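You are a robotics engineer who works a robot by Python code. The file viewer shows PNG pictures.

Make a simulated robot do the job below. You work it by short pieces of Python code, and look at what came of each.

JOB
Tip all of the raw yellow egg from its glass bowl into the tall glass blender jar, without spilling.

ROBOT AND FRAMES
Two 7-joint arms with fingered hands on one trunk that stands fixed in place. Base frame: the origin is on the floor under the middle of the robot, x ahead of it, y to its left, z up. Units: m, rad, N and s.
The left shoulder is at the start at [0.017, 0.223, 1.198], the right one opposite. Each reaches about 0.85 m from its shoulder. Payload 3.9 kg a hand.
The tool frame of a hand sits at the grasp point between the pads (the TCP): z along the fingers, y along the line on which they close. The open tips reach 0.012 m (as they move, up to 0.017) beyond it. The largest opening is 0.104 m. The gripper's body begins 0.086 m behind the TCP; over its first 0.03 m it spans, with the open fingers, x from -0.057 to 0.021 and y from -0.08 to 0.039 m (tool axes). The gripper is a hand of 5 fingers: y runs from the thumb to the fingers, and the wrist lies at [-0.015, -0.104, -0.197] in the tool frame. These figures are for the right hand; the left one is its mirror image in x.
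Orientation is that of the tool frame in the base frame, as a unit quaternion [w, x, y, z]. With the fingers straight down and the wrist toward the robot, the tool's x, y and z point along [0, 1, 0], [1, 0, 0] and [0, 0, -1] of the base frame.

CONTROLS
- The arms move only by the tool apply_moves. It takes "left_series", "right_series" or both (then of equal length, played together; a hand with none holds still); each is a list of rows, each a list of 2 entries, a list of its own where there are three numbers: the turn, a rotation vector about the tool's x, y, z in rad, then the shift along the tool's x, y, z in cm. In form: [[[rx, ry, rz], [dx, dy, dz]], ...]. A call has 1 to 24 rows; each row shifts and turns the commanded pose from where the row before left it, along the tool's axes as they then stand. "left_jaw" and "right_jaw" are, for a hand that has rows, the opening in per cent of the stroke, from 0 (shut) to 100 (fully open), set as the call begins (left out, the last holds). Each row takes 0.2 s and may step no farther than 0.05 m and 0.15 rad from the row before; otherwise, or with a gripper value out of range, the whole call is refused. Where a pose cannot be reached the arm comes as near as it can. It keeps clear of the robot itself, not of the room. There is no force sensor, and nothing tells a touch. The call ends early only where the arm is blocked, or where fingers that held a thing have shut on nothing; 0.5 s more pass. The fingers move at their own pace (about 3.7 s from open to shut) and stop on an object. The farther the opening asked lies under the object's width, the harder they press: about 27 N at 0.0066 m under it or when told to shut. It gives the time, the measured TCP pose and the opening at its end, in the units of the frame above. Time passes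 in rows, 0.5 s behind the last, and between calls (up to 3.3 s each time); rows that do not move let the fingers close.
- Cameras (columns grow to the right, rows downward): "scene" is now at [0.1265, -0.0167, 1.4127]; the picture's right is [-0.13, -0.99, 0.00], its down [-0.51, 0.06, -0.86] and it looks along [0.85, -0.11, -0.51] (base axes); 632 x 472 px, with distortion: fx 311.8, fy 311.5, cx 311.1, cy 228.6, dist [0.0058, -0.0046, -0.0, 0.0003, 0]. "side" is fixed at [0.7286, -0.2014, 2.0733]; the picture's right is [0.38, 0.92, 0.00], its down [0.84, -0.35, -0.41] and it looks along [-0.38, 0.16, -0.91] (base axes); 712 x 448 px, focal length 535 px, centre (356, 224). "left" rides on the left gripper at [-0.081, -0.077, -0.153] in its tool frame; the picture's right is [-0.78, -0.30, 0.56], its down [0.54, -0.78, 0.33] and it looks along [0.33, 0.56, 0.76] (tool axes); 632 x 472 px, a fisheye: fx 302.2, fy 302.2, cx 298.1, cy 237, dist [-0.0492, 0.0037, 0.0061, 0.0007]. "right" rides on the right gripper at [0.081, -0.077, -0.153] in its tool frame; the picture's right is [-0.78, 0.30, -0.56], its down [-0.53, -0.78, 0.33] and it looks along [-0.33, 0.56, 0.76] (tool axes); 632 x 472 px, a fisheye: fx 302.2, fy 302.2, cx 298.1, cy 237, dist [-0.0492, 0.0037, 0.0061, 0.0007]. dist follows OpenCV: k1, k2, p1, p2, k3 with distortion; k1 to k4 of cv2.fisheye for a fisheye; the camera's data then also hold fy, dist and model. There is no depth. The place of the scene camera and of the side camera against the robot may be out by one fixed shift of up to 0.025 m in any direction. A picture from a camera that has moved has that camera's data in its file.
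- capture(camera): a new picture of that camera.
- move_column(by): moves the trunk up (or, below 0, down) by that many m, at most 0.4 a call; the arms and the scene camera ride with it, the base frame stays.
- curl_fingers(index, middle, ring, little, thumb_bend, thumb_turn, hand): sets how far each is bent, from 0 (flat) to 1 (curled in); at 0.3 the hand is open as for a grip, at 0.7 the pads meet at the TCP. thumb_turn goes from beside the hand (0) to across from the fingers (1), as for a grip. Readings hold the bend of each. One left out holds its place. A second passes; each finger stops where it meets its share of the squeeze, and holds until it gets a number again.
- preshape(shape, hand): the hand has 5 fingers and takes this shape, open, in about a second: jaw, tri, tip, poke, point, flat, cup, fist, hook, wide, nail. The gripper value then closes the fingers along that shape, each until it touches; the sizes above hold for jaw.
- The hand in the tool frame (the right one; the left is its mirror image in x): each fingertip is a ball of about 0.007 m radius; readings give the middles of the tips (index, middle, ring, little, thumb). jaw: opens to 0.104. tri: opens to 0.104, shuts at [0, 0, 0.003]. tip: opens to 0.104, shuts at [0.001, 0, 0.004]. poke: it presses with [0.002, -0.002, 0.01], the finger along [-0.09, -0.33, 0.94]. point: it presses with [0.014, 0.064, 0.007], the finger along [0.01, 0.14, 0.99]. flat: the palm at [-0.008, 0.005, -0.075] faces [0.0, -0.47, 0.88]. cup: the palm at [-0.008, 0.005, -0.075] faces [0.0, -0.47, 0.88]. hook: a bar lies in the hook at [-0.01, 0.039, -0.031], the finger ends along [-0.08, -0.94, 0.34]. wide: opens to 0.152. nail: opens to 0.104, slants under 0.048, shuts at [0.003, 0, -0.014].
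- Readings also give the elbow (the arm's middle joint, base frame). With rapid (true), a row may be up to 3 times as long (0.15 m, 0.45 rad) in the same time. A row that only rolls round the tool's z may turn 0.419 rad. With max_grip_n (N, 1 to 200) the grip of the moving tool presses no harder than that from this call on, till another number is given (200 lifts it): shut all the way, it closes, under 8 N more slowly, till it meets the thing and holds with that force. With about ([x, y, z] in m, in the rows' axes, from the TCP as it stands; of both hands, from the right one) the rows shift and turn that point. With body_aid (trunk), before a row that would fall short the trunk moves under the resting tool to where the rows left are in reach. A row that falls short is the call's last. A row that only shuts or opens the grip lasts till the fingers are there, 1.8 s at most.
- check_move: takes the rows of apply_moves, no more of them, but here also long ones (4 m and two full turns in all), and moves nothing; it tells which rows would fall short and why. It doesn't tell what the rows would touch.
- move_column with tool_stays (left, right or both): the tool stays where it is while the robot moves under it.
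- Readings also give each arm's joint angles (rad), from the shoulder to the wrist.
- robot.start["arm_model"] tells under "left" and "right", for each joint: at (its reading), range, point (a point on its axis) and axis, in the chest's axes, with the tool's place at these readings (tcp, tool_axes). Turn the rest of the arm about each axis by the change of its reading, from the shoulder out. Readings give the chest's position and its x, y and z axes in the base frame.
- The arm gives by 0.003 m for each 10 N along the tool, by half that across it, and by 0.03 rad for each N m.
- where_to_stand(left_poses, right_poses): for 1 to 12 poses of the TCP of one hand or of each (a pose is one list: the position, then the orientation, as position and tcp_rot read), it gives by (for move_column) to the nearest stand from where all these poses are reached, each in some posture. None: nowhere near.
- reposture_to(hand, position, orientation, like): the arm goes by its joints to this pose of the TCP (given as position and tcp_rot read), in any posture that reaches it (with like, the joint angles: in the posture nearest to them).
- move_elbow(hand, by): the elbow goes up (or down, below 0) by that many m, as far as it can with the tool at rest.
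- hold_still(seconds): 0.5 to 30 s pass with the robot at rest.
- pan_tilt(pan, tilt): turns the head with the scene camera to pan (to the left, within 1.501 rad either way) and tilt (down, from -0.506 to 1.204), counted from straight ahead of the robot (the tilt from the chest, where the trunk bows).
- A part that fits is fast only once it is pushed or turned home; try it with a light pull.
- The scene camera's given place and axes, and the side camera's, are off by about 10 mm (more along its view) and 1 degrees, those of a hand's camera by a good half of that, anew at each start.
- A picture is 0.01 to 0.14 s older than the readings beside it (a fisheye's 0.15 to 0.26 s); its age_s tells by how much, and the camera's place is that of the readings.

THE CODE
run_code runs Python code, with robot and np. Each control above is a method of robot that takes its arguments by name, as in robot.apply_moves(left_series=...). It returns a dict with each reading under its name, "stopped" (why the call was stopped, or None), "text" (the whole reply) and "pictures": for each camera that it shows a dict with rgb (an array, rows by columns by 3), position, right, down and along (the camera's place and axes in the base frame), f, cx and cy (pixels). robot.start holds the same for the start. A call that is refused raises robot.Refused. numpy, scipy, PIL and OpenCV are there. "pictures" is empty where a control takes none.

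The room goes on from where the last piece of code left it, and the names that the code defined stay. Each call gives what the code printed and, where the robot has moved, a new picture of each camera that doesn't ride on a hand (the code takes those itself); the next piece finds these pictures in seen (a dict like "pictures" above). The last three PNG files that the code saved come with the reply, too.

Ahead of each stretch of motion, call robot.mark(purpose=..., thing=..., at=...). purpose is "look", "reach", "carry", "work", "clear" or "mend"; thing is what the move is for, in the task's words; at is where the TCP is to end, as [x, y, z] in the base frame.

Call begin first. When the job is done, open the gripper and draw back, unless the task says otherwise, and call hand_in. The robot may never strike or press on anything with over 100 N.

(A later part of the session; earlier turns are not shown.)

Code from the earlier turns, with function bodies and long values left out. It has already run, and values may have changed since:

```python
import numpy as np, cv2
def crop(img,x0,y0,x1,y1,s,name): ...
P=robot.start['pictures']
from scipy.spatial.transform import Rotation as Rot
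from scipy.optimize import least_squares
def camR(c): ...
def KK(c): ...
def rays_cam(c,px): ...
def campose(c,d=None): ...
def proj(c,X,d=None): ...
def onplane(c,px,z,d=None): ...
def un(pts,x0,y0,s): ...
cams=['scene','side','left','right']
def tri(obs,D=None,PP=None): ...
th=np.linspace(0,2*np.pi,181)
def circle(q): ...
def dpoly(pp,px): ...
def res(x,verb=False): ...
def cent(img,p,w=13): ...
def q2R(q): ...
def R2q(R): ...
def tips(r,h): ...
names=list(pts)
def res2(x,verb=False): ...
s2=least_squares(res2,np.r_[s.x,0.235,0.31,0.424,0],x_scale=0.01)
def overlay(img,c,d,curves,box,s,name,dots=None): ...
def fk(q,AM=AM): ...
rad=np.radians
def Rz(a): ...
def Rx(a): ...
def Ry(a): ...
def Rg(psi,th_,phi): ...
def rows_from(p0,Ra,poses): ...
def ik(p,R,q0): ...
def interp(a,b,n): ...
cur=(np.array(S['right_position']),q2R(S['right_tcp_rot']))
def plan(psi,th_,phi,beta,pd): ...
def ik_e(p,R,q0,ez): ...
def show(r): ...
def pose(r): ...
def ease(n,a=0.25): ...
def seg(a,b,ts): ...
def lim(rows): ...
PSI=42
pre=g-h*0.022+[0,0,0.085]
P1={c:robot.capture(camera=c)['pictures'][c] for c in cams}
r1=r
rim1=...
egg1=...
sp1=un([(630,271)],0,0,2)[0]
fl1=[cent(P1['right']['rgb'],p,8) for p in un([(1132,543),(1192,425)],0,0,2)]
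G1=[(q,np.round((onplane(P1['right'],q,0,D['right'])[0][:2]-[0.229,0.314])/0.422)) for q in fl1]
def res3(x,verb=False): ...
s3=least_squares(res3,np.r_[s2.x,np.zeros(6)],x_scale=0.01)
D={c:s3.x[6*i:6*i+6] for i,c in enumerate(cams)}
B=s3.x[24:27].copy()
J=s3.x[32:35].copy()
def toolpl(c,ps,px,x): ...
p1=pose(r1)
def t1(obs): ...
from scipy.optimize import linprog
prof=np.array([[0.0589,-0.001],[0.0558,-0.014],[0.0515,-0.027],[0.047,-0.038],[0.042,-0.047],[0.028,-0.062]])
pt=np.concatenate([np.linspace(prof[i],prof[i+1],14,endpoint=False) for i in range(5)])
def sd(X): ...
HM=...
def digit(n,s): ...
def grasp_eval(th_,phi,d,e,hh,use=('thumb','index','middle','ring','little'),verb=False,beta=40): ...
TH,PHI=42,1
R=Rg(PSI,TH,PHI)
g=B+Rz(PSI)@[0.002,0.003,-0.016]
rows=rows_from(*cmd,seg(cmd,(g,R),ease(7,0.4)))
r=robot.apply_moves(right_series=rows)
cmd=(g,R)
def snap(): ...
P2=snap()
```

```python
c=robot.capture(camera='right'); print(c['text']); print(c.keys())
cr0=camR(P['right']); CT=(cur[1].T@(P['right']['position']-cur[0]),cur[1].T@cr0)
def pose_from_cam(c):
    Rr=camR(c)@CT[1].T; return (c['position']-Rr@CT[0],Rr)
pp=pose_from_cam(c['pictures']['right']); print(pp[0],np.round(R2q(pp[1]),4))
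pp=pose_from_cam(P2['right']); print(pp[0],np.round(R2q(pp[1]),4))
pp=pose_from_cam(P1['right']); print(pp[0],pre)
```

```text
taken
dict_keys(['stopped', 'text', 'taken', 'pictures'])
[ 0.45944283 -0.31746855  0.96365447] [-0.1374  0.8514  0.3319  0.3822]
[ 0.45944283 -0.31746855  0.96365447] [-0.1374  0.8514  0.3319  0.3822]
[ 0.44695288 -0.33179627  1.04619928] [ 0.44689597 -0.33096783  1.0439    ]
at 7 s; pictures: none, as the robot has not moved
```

```python
g2=g+[-0.001,0.0015,-0.004]
Z=[[0,0,0],[0,0,0]]
rows=rows_from(*cmd,[(g2,R)])+[Z]*9
r=robot.apply_moves(right_series=rows,right_jaw=0,max_grip_n=7); show(r); cmd=(g2,R)
def look3(r,Bc=None):
    Pn=snap()
    overlay(Pn['right']['rgb'],Pn['right'],D['right'],[circle([*B,0.0589]) if Bc is None else Bc],(180,150,500,472),3,'a.png',tips(r,'right'))
    overlay(Pn['side']['rgb'],Pn['side'],D['side'],[],(180,280,310,410),8,'b.png',tips(r,'right'))
    overlay(Pn['scene']['rgb'],Pn['scene'],D['scene'],[],(400,250,570,390),6,'c.png',tips(r,'right'))
    return Pn
P3=look3(r); r3=r; print((tips(r,'right')-B)@Rz(PSI))
```

```text
stopped None
time_s 9.5
right_position [0.4573, -0.3154, 0.9579]
right_tcp_rot [-0.139, 0.851, 0.333, 0.381]
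right_gripper_width 0.1185
right_shape wide
right_bend [0.24, 0.28, 0.28, 0.27, 0.38, 0.97]
right_fingertips [[0.0063, 0.0696, -0.0046], [-0.0114, 0.0639, 0.0011], [-0.0272, 0.0623, -0.0013], [-0.0432, 0.0601, -0.021], [-0.0003, -0.06, -0.0003]]
right_joint angles [1.693, 1.431, -2.147, 2.272, 0.11, -0.874, 2.66]
right_elbow [0.0789, -0.5467, 1.1954]
chest position [-0.0233, -0.0011, 1.1999]
[[ 0.00345735 -0.06638258 -0.01059416]
 [-0.00422155 -0.06101525 -0.02763811]
 [-0.01661017 -0.05965487 -0.03776883]
 [-0.04196435 -0.05756666 -0.03645163]
 [ 0.00152902  0.06305628 -0.02059786]]
at 10 s; pictures: scene, side, a.png, b.png, c.png
```

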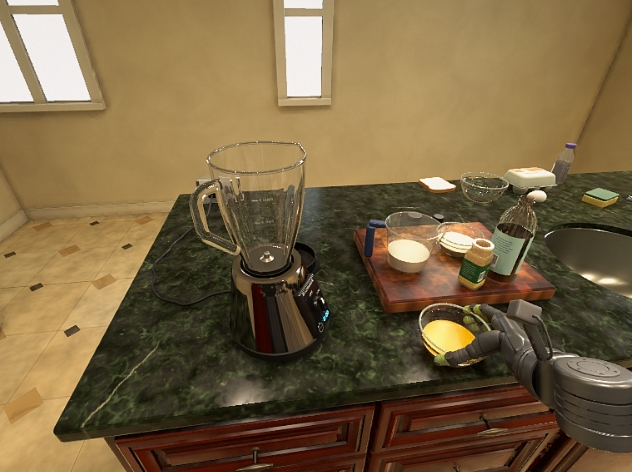

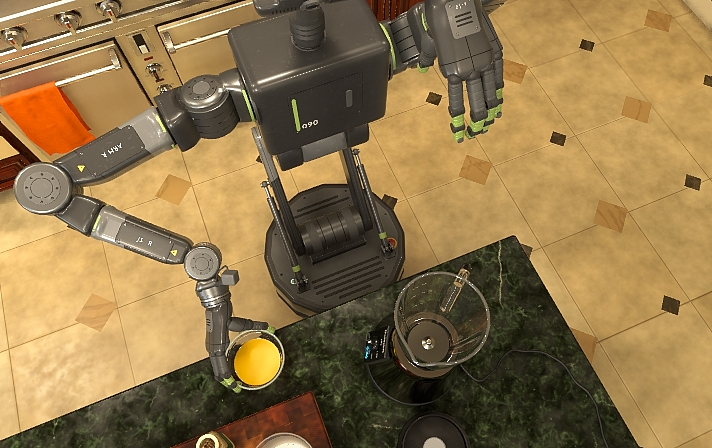

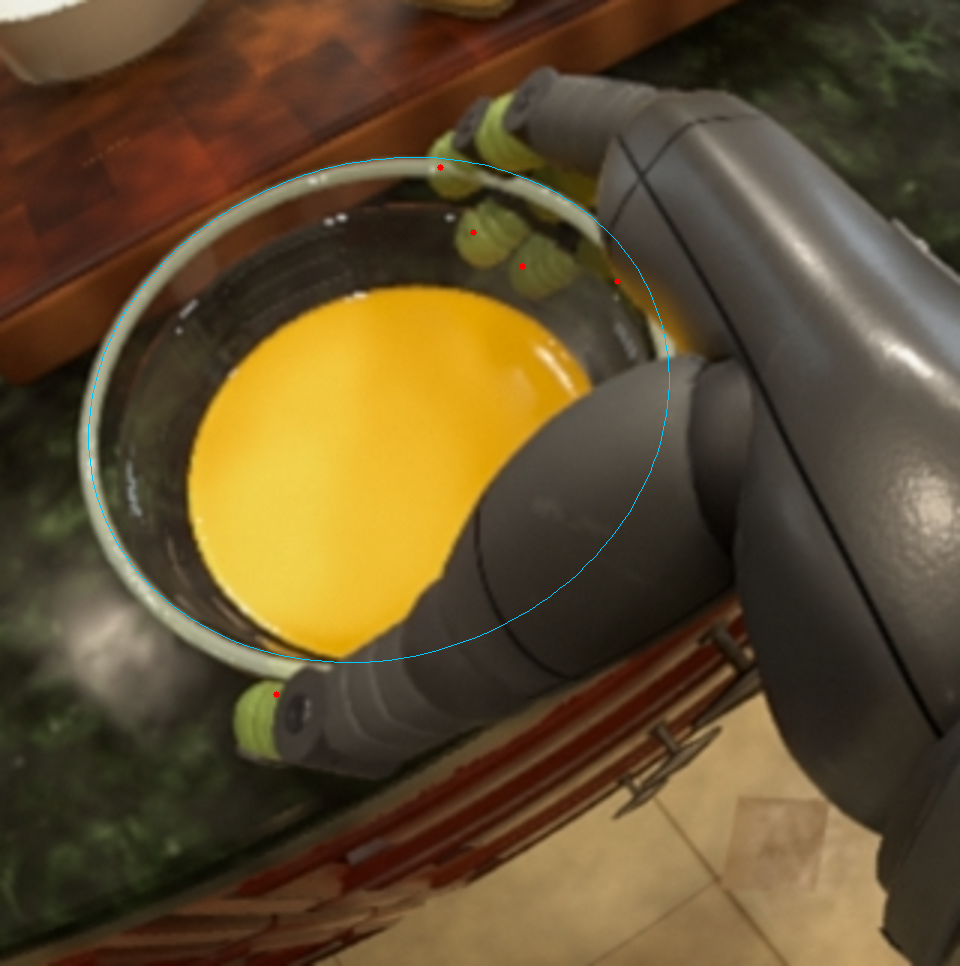

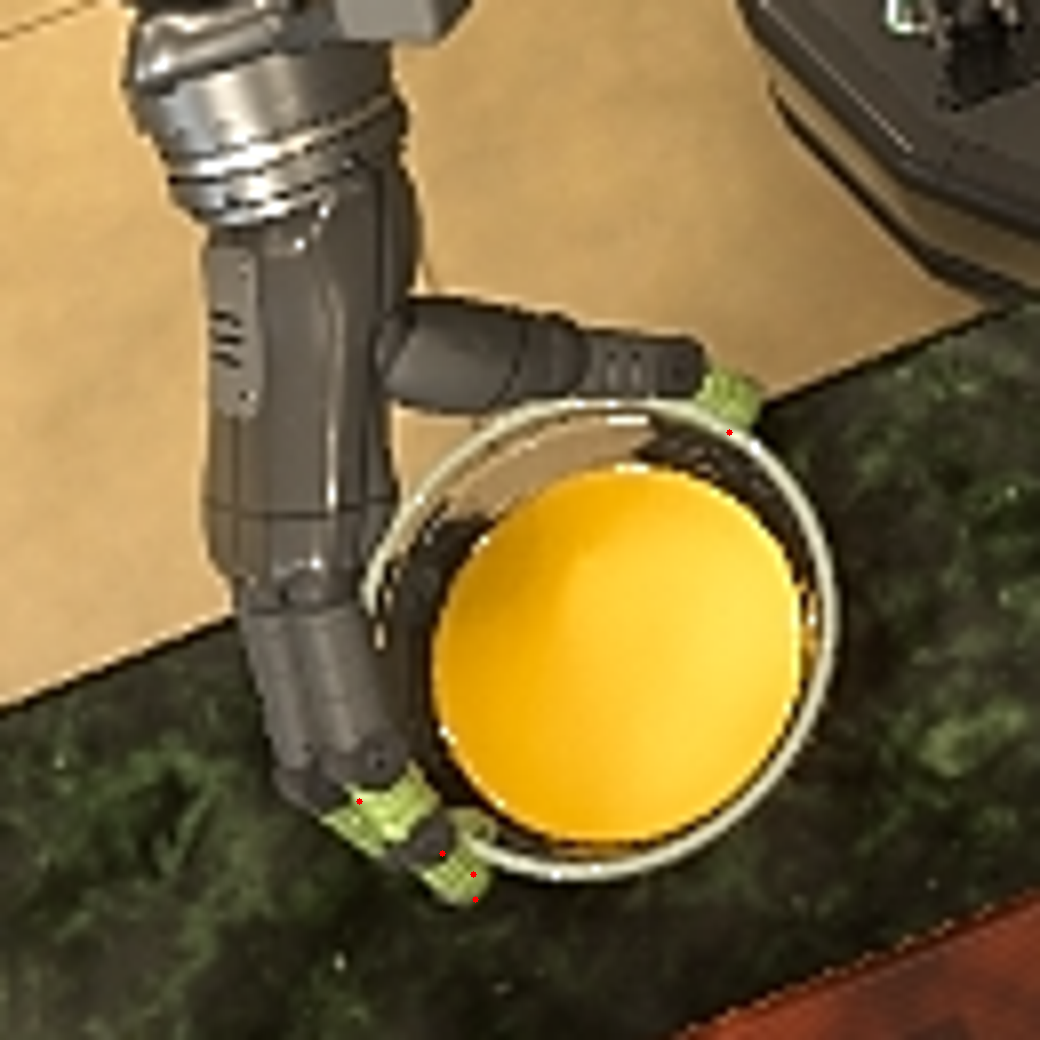

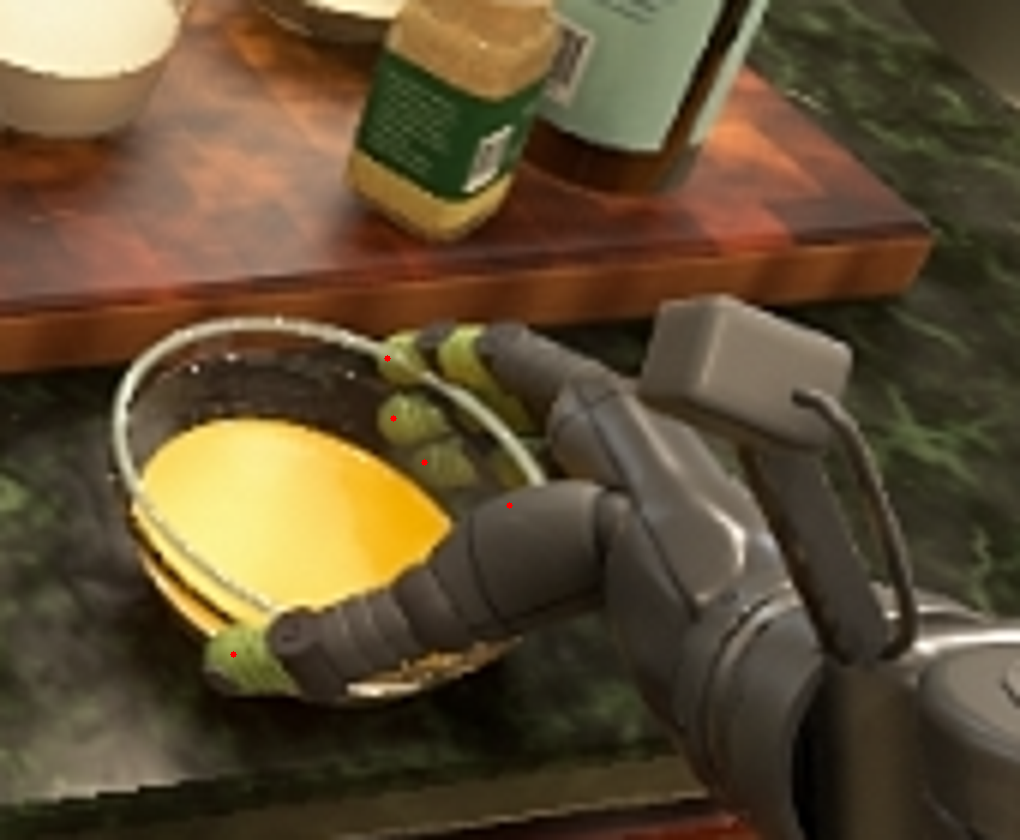

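```python
r=robot.apply_moves(right_series=[Z]*3,right_jaw=0,max_grip_n=22); show(r)
P4=look3(r); r4=r; print((tips(r,'right')-B)@Rz(PSI))
```

```text
stopped None
time_s 10.5
right_position [0.4573, -0.3154, 0.9584]
right_tcp_rot [-0.139, 0.851, 0.333, 0.381]
right_gripper_width 0.1152
right_shape wide
right_bend [0.24, 0.28, 0.29, 0.29, 0.38, 0.98]
right_fingertips [[0.0063, 0.0696, -0.0046], [-0.0116, 0.0625, 0.0023], [-0.0272, 0.061, -0.0005], [-0.0433, 0.0589, -0.0209], [-0.0012, -0.0582, 0.0017]]
right_joint angles [1.695, 1.433, -2.147, 2.272, 0.112, -0.873, 2.658]
right_elbow [0.0789, -0.5467, 1.1954]
chest position [-0.0237, -0.001, 1.1999]
[[ 0.00345735 -0.06638258 -0.01009416]
 [-0.00347336 -0.05962784 -0.0281155 ]
 [-0.01602387 -0.05836115 -0.03782787]
 [-0.04196367 -0.05636925 -0.03611347]
 [ 0.00241779  0.06122673 -0.02207596]]
at 11 s; pictures: scene, side, a.png, b.png, c.png
```

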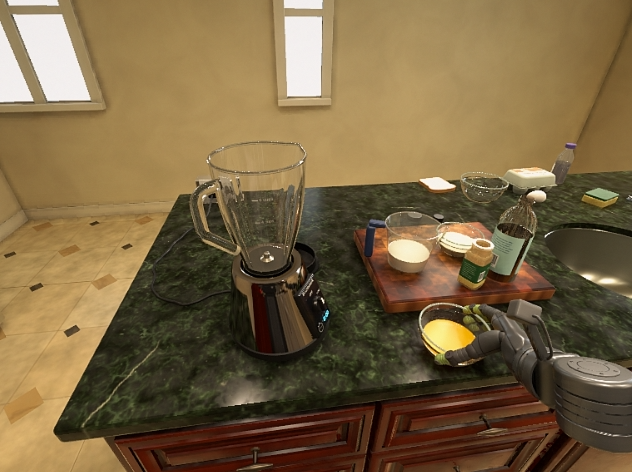

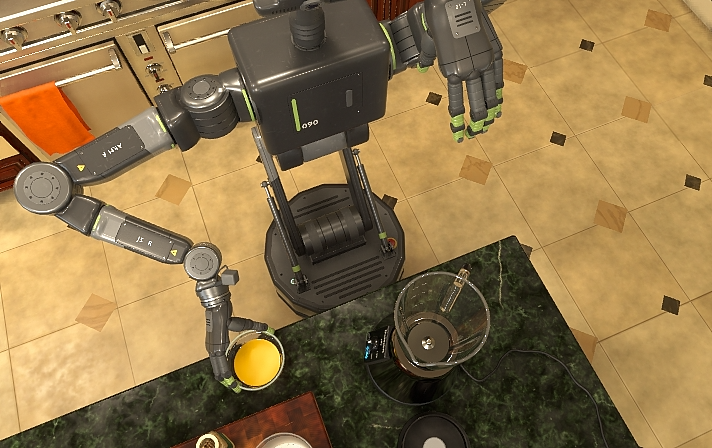

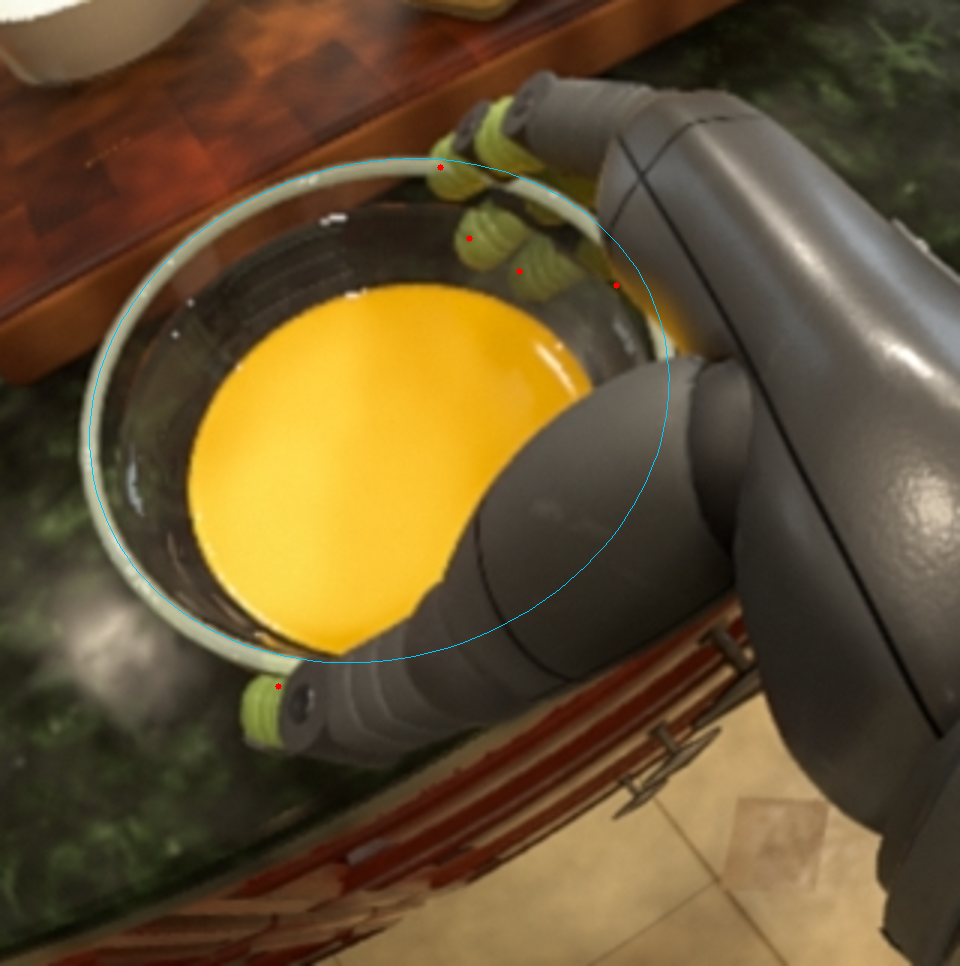

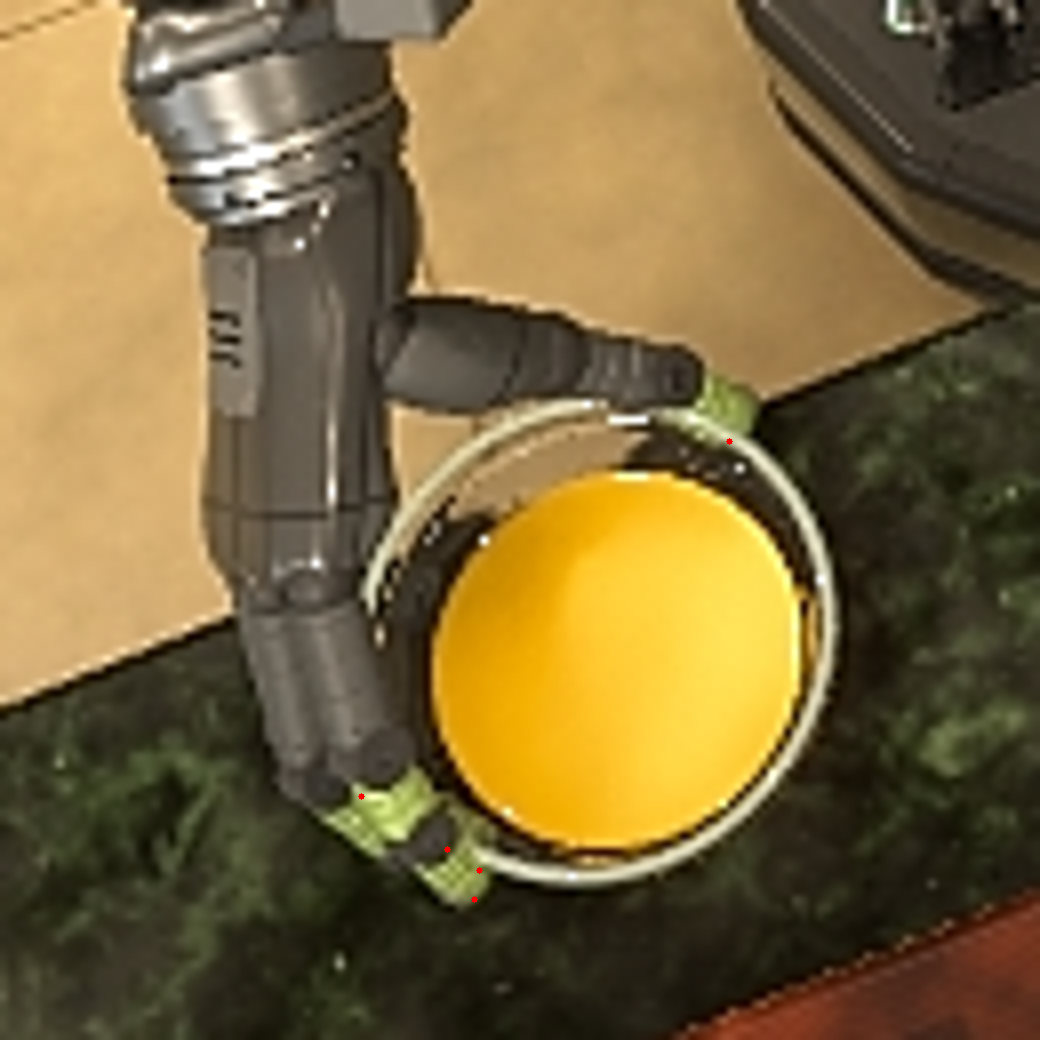

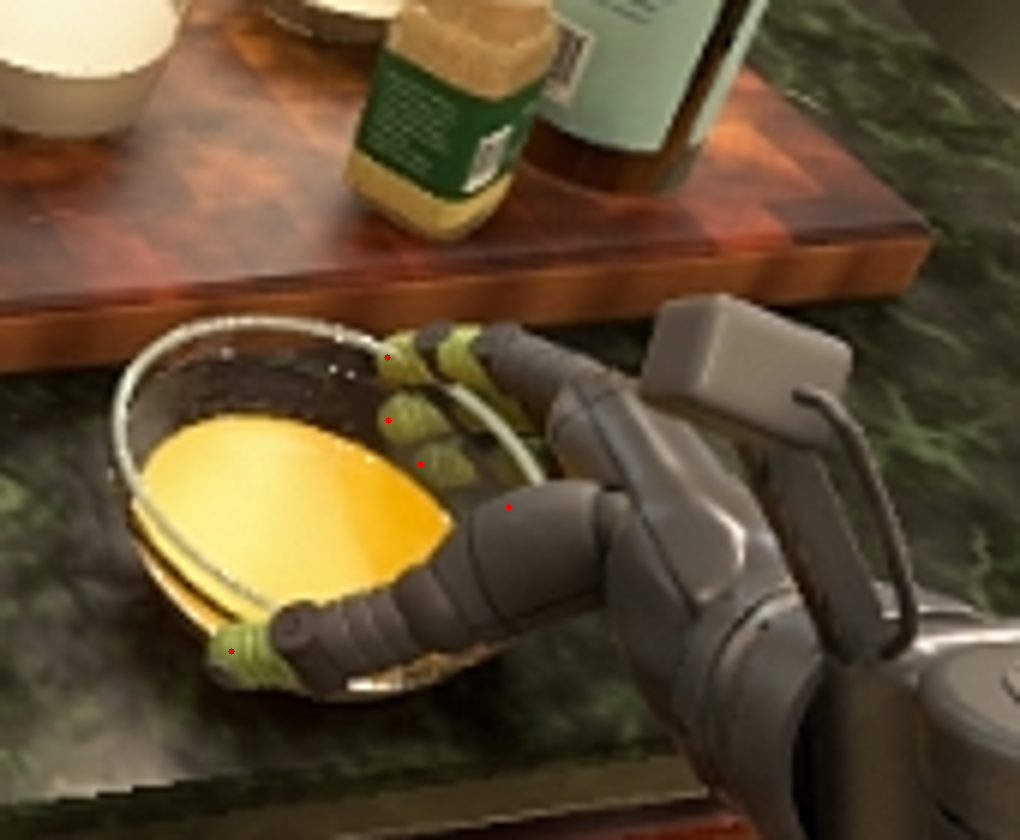

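```python
robot.mark(purpose='carry',thing='glass bowl of raw egg',at=[0.605,-0.075,1.335])
up=(g2+[0,0,0.035],R)
r=robot.apply_moves(right_series=rows_from(*cmd,seg(cmd,up,ease(5,0.5)))); show(r); cmd=up
P5=look3(r,circle([*(B+pose(r)[0]-pose(r4)[0]),0.0589])); r5=r
```

```text
stopped None
time_s 12.0
right_position [0.4579, -0.3149, 0.9935]
right_tcp_rot [-0.138, 0.852, 0.333, 0.38]
right_gripper_width 0.115
right_shape wide
right_bend [0.24, 0.28, 0.3, 0.29, 0.38, 0.98]
right_fingertips [[0.0063, 0.0696, -0.0046], [-0.0116, 0.0625, 0.0023], [-0.0268, 0.0599, -0.0002], [-0.0433, 0.0589, -0.0209], [0.0004, -0.059, 0.0015]]
right_joint angles [1.765, 1.478, -2.084, 2.316, 0.278, -0.895, 2.517]
right_elbow [0.0654, -0.5469, 1.1999]
chest position [-0.0232, -0.0014, 1.1999]
at 12 s; pictures: scene, side, a.png, b.png, c.png
```

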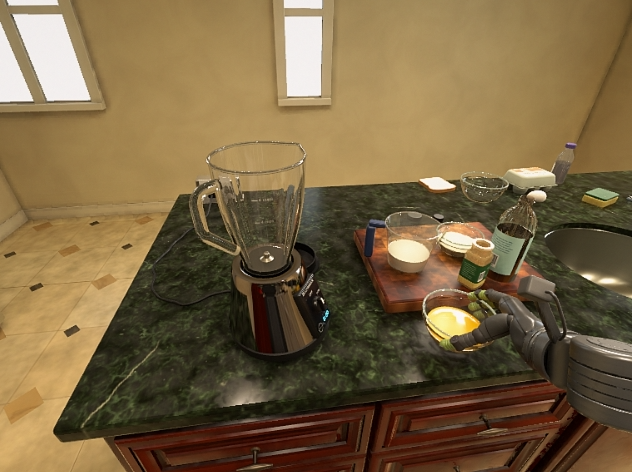

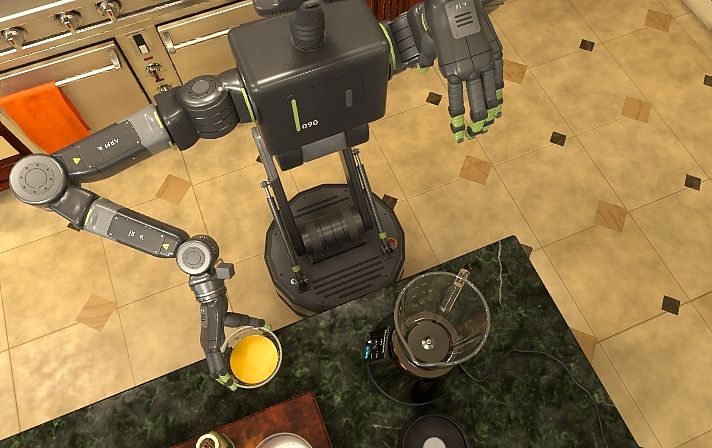

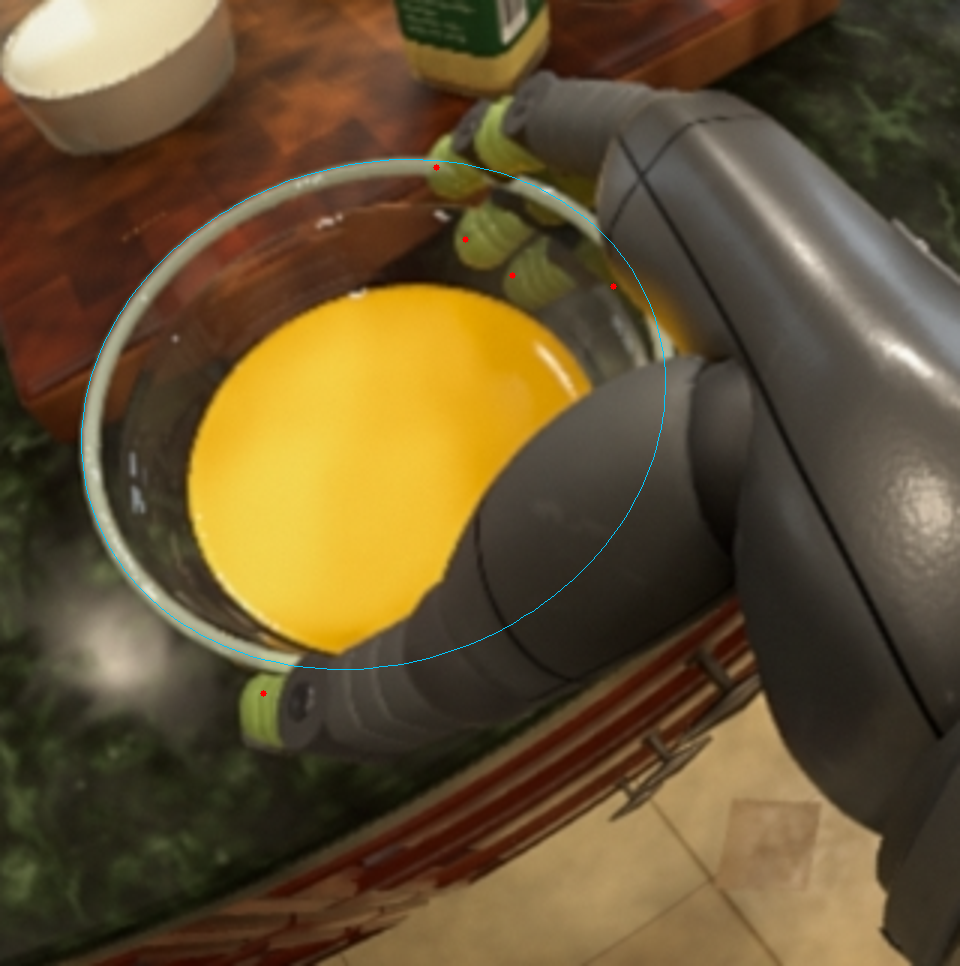

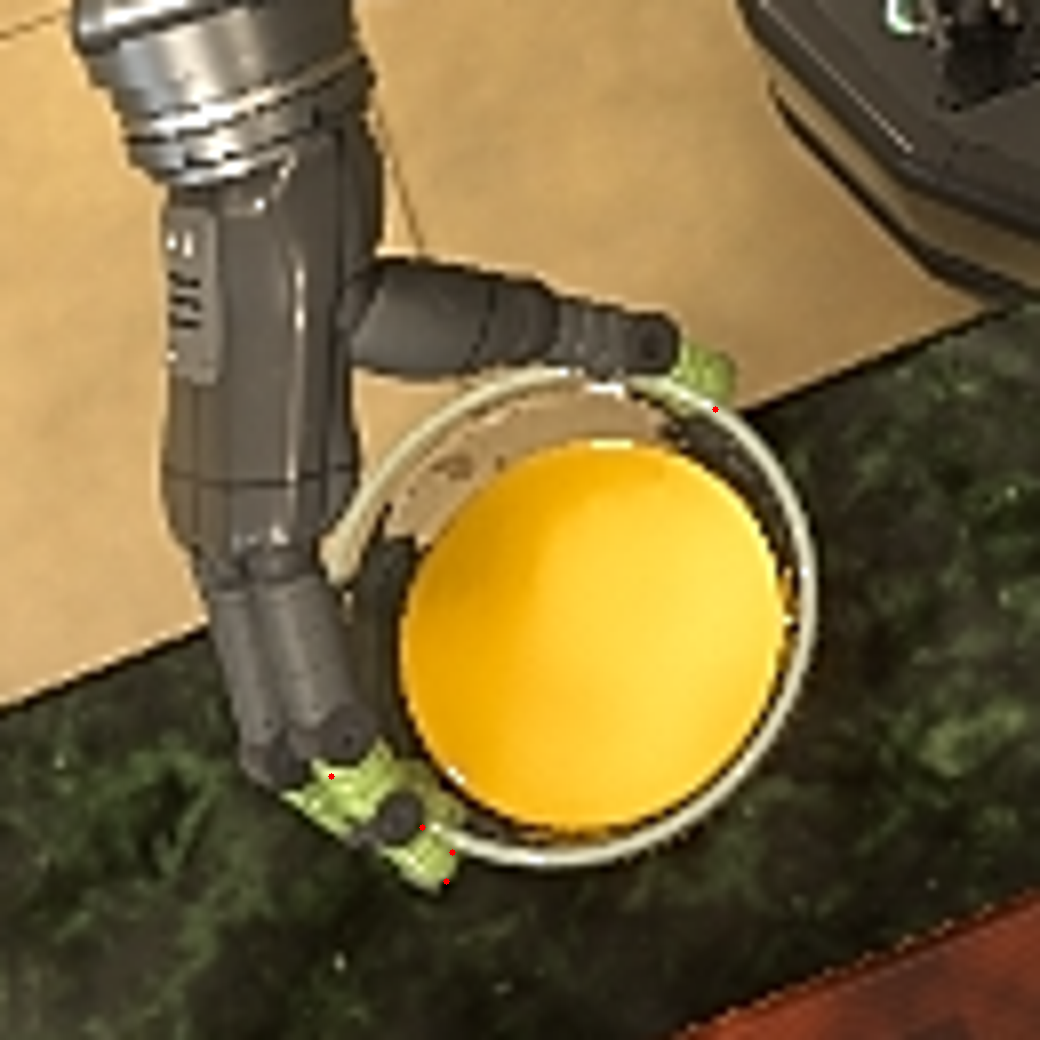

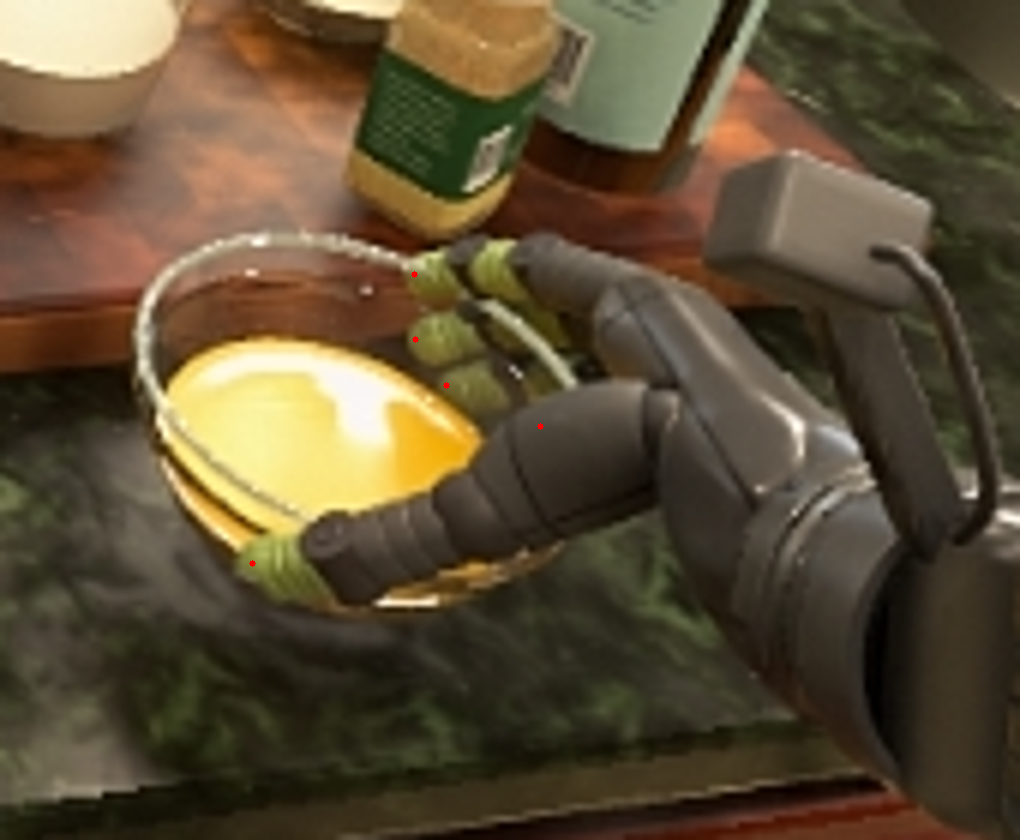

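```python
p4=pose(r4); cb=R.T@(B+[-0.0005,0.0015,0]-p4[0]); Rb=R.T.copy()  # bowl axes in the tool frame
BETA,PD=35,112
u=Rz(PD)@[1,0,0]
def hl_of(t): return np.interp(t,[0,15,30,45,60,75,90,125],[0.09,0.078,0.064,0.05,0.038,0.03,0.027,0.034])
def off_of(t): return np.interp(t,[0,25,60,90,125],[0.035,0.02,0.018,0.015,0.012])
def pour(t):
    Ru=Rz(PD-BETA-PSI)@R; T=Rot.from_rotvec(np.cross([0,0,1],u)*rad(t)).as_matrix()
    lip=J-u*off_of(t)+[0,0,hl_of(t)]; c=lip-T@u*0.06; Rt=T@Ru
    return (c-Rt@cb,Rt)
aa=np.linspace(0,2*np.pi,48,endpoint=False)
bp=np.concatenate([np.stack([(a+.003)*np.cos(aa),(a+.003)*np.sin(aa),z+0*aa,0*aa],1) for a,z in list(prof)+[[0.03,-0.065]]])
bp[:,:3]=cb+bp[:,:3]@Rb.T
hp=np.concatenate([digit(n,0.2)[::4] for n in HM]+[[[0.09,-0.085,-0.165,0.03],[0.05,-0.09,-0.17,0.02],[-0.015,-0.104,-0.197,0.06],[-0.015,-0.07,-0.15,0.045],[-0.015,-0.03,-0.11,0.04]]])
jp=[np.stack([J[0]+rr*np.cos(th),J[1]+rr*np.sin(th),z+0*th],1)[::3] for rr,z in [(0.073,J[2]+.002),(0.072,1.23),(0.07,1.2),(0.066,1.16),(0.06,1.12),(0.07,1.06),(0.09,1.0),(0.11,0.95)]]
jp=np.concatenate(jp+[[[0.628,-0.069,1.263]]]+[np.array([[J[0]-0.61*k,J[1]+0.79*k,1.245] for k in np.linspace(.075,.125,6)])])
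def clr(ps):
    o=[]
    for M in (bp,hp):
        X=ps[0]+M[:,:3]@ps[1].T; o.append(round(float((np.linalg.norm(X[:,None]-jp[None],axis=2).min(1)-M[:,3]).min()),3))
    return o
def bez(a,b,c,d,t): return (1-t)**3*a+3*(1-t)**2*t*b+3*(1-t)*t*t*c+t**3*d
def arc(a,b,c,d,ss):
    tt=np.linspace(0,1,400); X=np.array([bez(a,b,c,d,t) for t in tt]); L=np.r_[0,np.cumsum(np.linalg.norm(np.diff(X,axis=0),axis=1))]
    return [bez(a,b,c,d,np.interp(s_*L[-1],L,tt)) for s_ in ss]
T0=10
e=pour(T0); ss=ease(24,0.3)
ps_=arc(cmd[0],cmd[0]+[0.02,0.01,0.2],e[0]+[-0.06,-0.17,0.06],e[0],ss)
def sm(x): x=np.clip(x,0,1); return x*x*(3-2*x)
carry=[(p,Rot.from_rotvec(np.cross([0,0,1],u)*rad(T0*sm((s_-0.75)/0.25))).as_matrix()@Rz((PD-BETA-PSI)*s_)@R) for p,s_ in zip(ps_,ss)]
for w in carry[8:]: print(w[0].round(3),clr(w))
for t in range(20,130,10): print(t,pour(t)[0].round(3),clr(pour(t)))
print(lim(rows_from(*cmd,carry)), 'acc',np.linalg.norm(np.diff(np.array([cmd[0]]+ps_),2,axis=0),axis=1).max()/0.04)
print(robot.check_move(right_series=rows_from(*cmd,carry[1::2]+[pour(t) for t in range(20,130,10)]))['text'])
```

```text
[ 0.486 -0.293  1.163] [0.176, 0.218]
[ 0.493 -0.286  1.189] [0.167, 0.209]
[ 0.501 -0.279  1.214] [0.156, 0.199]
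[ 0.509 -0.27   1.238] [0.144, 0.188]
[ 0.519 -0.259  1.262] [0.132, 0.176]
[ 0.529 -0.246  1.284] [0.122, 0.163]
[ 0.539 -0.231  1.304] [0.112, 0.15]
[ 0.551 -0.213  1.321] [0.1, 0.138]
[ 0.563 -0.192  1.334] [0.086, 0.125]
[ 0.575 -0.169  1.342] [0.072, 0.11]
[ 0.586 -0.146  1.345] [0.056, 0.095]
[ 0.595 -0.125  1.344] [0.042, 0.081]
[ 0.602 -0.108  1.341] [0.031, 0.07]
[ 0.607 -0.095  1.338] [0.024, 0.063]
[ 0.609 -0.087  1.335] [0.022, 0.059]
[ 0.61  -0.084  1.334] [0.021, 0.058]
20 [ 0.608 -0.079  1.336] [0.02, 0.054]
30 [ 0.607 -0.075  1.338] [0.019, 0.05]
40 [ 0.605 -0.072  1.338] [0.022, 0.046]
50 [ 0.603 -0.067  1.339] [0.026, 0.042]
60 [ 0.601 -0.061  1.34 ] [0.026, 0.039]
70 [ 0.597 -0.052  1.342] [0.029, 0.039]
80 [ 0.594 -0.043  1.344] [0.035, 0.04]
90 [ 0.59  -0.033  1.346] [0.04, 0.042]
100 [ 0.585 -0.023  1.35 ] [0.049, 0.047]
110 [ 0.581 -0.012  1.353] [0.052, 0.052]
120 [ 0.577 -0.002  1.354] [0.053, 0.054]
(np.float64(0.05676160930477421), np.float64(2.73773975902034)) acc 0.1455280636518725
every row is in reach
right fingertips at the last pose, as now bent (base frame): [[0.62, 0.045, 1.384], [0.616, 0.028, 1.395], [0.609, 0.021, 1.407], [0.59, 0.025, 1.423], [0.54, -0.037, 1.326]]
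at 12 s; pictures: scene, side
```

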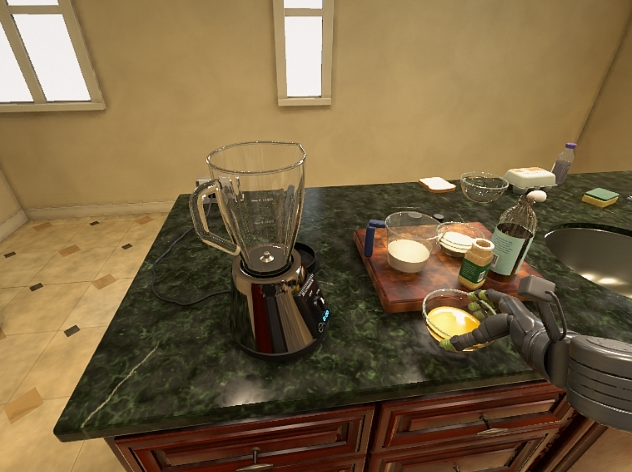

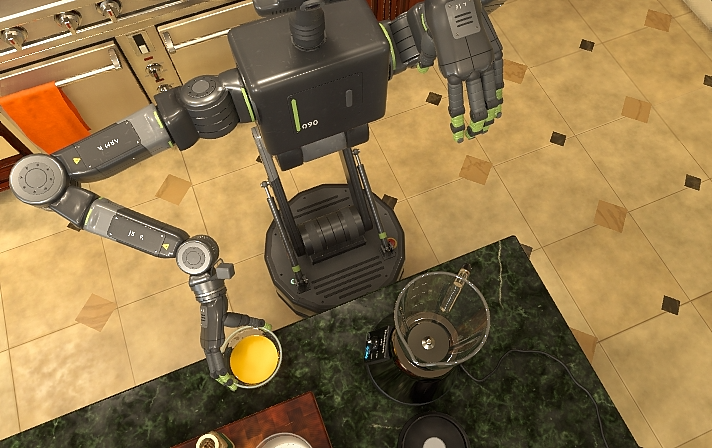

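```python
robot.mark(purpose='carry',thing='glass bowl of raw egg',at=carry[-1][0].round(3).tolist())
r=robot.apply_moves(right_series=rows_from(*cmd,carry)); show(r); cmd=carry[-1]; print(cmd[0],np.round(R2q(cmd[1]),3))
def rimc(ps): return ps[0]+(cb+circle([0,0,0,0.0589])@Rb.T)@ps[1].T
def look4(r):
    Pn=snap(); cu=[rimc(pose(r)),circle([*J,0.0705])]
    overlay(Pn['right']['rgb'],Pn['right'],D['right'],cu,(130,150,500,472),3,'a.png')
    overlay(Pn['left']['rgb'],Pn['left'],D['left'],[],(310,30,560,290),4,'b.png')
    overlay(Pn['scene']['rgb'],Pn['scene'],D['scene'],[],(170,20,420,290),4,'c.png')
    return Pn
P6=look4(r); r6=r
```

```text
stopped None
time_s 18.0
right_position [0.6093, -0.0848, 1.3358]
right_tcp_rot [-0.17, 0.72, 0.603, 0.299]
right_gripper_width 0.115
right_shape wide
right_bend [0.24, 0.28, 0.3, 0.29, 0.38, 0.98]
right_fingertips [[0.0055, 0.0707, -0.0044], [-0.0109, 0.0621, 0.0012], [-0.0274, 0.059, 0.0004], [-0.0433, 0.0589, -0.0209], [-0.0005, -0.0582, 0.0015]]
right_joint angles [2.169, 0.579, -1.623, 1.344, 1.6, -1.0, 1.297]
right_elbow [0.2576, -0.3836, 1.356]
chest position [-0.0222, -0.0011, 1.1991]
[ 0.61032877 -0.08449342  1.33440655] [-0.17   0.719  0.603  0.299]
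at 18 s; pictures: scene, side, a.png, b.png, c.png
```

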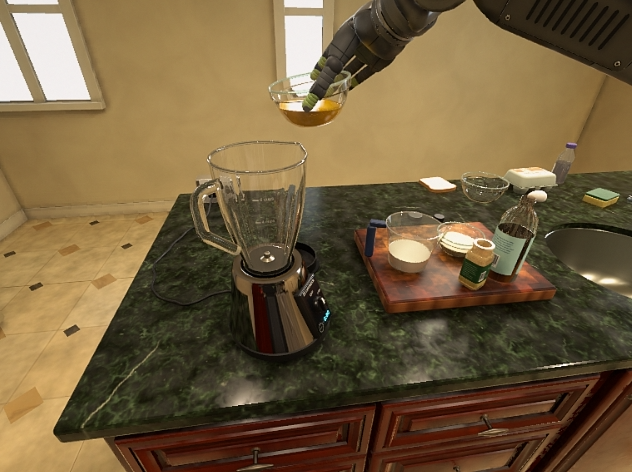

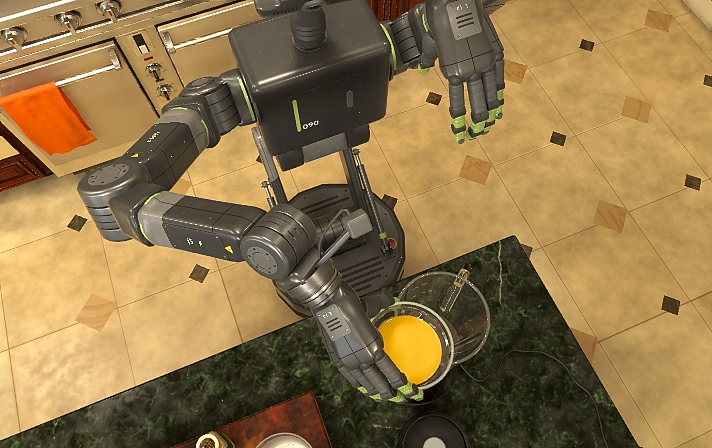

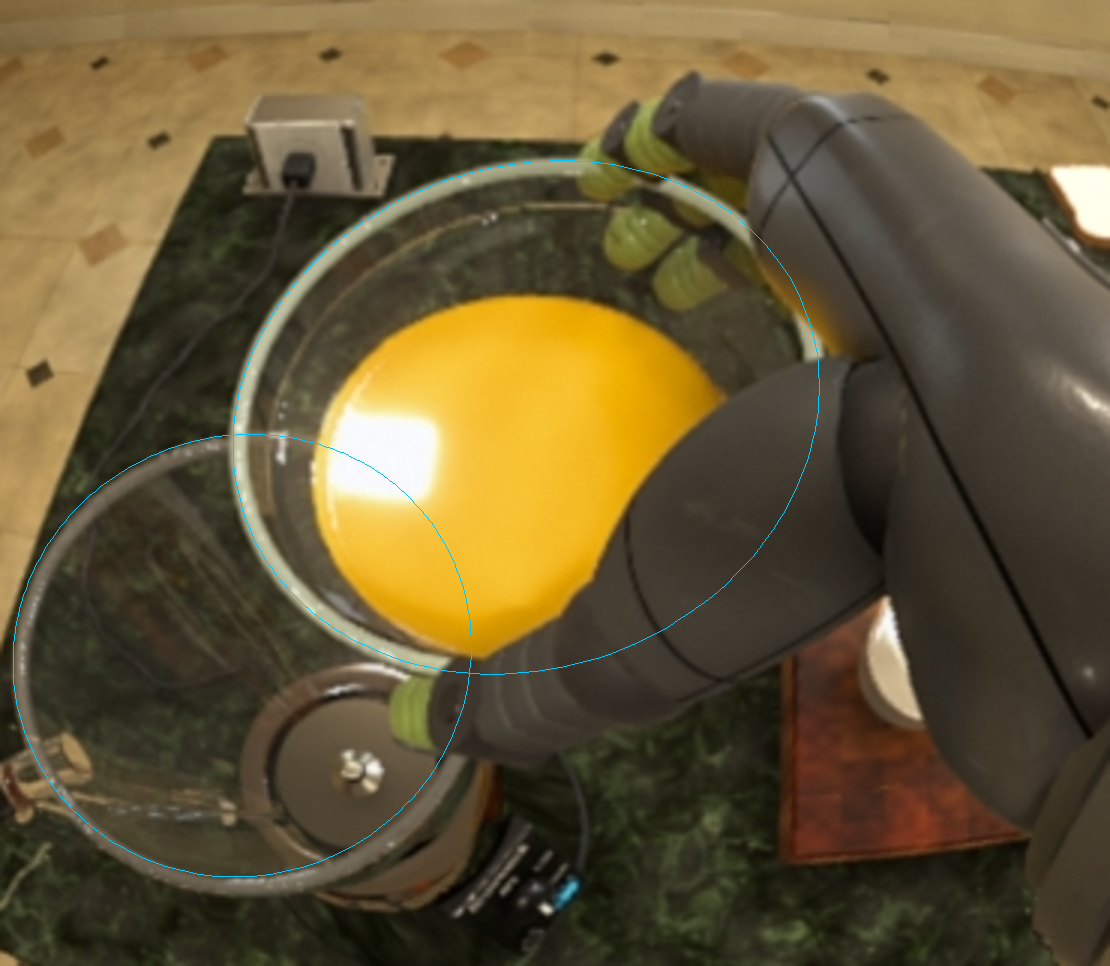

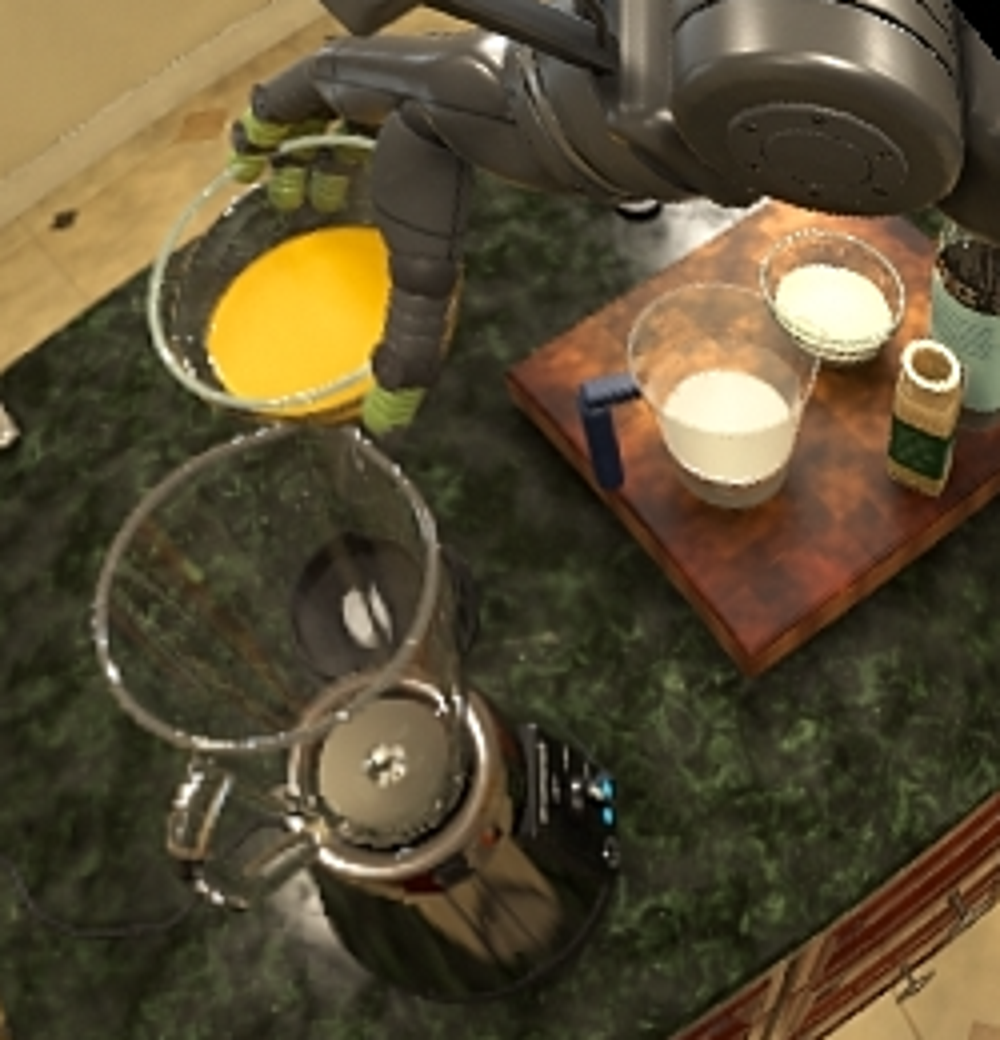

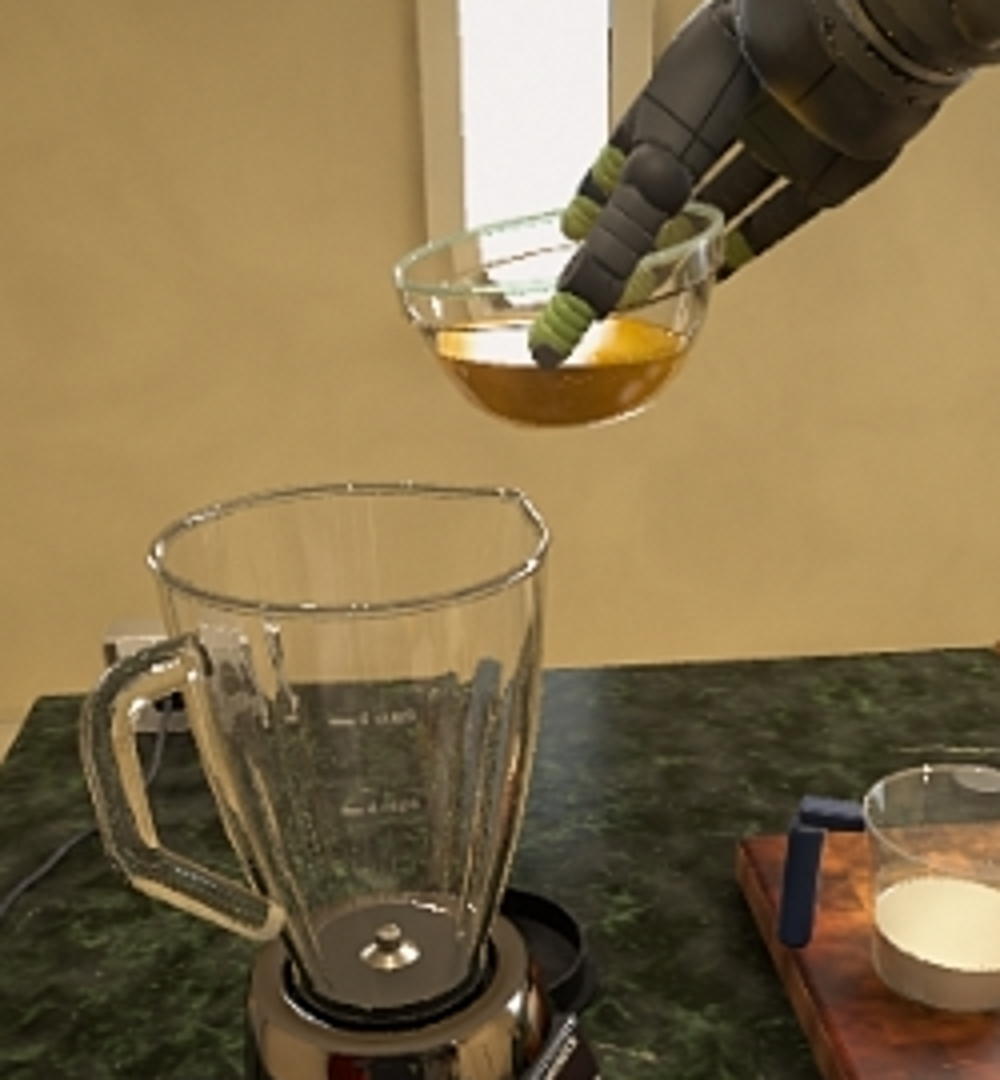

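```python
def off_of(t): return np.interp(t,[0,10,28,60,90,125],[0.035,0.029,0.016,0.015,0.015,0.014])
def hl_of(t): return np.interp(t,[0,15,30,45,60,75,90,125],[0.09,0.078,0.062,0.046,0.033,0.024,0.022,0.03])
robot.mark(purpose='work',thing='tip the raw egg into the blender jar',at=pour(118)[0].round(3).tolist())
ts=10+70*ease(22,0.15); W=[pour(t) for t in ts]; print([clr(w) for w in W[::3]])
r=robot.apply_moves(right_series=rows_from(*cmd,W)); show(r); cmd=W[-1]; print(cmd[0],np.round(R2q(cmd[1]),3))
P7=look4(r); r7=r
```

```text
[[0.021, 0.058], [0.019, 0.054], [0.017, 0.048], [0.018, 0.042], [0.022, 0.037], [0.023, 0.034], [0.025, 0.033], [0.029, 0.034]]
stopped None
time_s 23.6
right_position [0.5935, -0.0417, 1.3379]
right_tcp_rot [0.374, 0.615, 0.69, 0.079]
right_gripper_width 0.1144
right_shape wide
right_bend [0.25, 0.28, 0.29, 0.29, 0.38, 0.97]
right_fingertips [[0.0057, 0.0693, -0.0044], [-0.0108, 0.0621, 0.0021], [-0.0278, 0.062, -0.0006], [-0.0433, 0.0589, -0.0209], [-0.0002, -0.0584, 0.0008]]
right_joint angles [2.424, 0.216, -1.958, 1.52, 1.028, -1.246, 1.126]
right_elbow [0.2409, -0.2769, 1.4333]
chest position [-0.0209, 0.0003, 1.1986]
[ 0.59333015 -0.04242035  1.33801618] [0.373 0.615 0.69  0.079]
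at 26 s; pictures: scene, side, a.png, b.png, c.png
```

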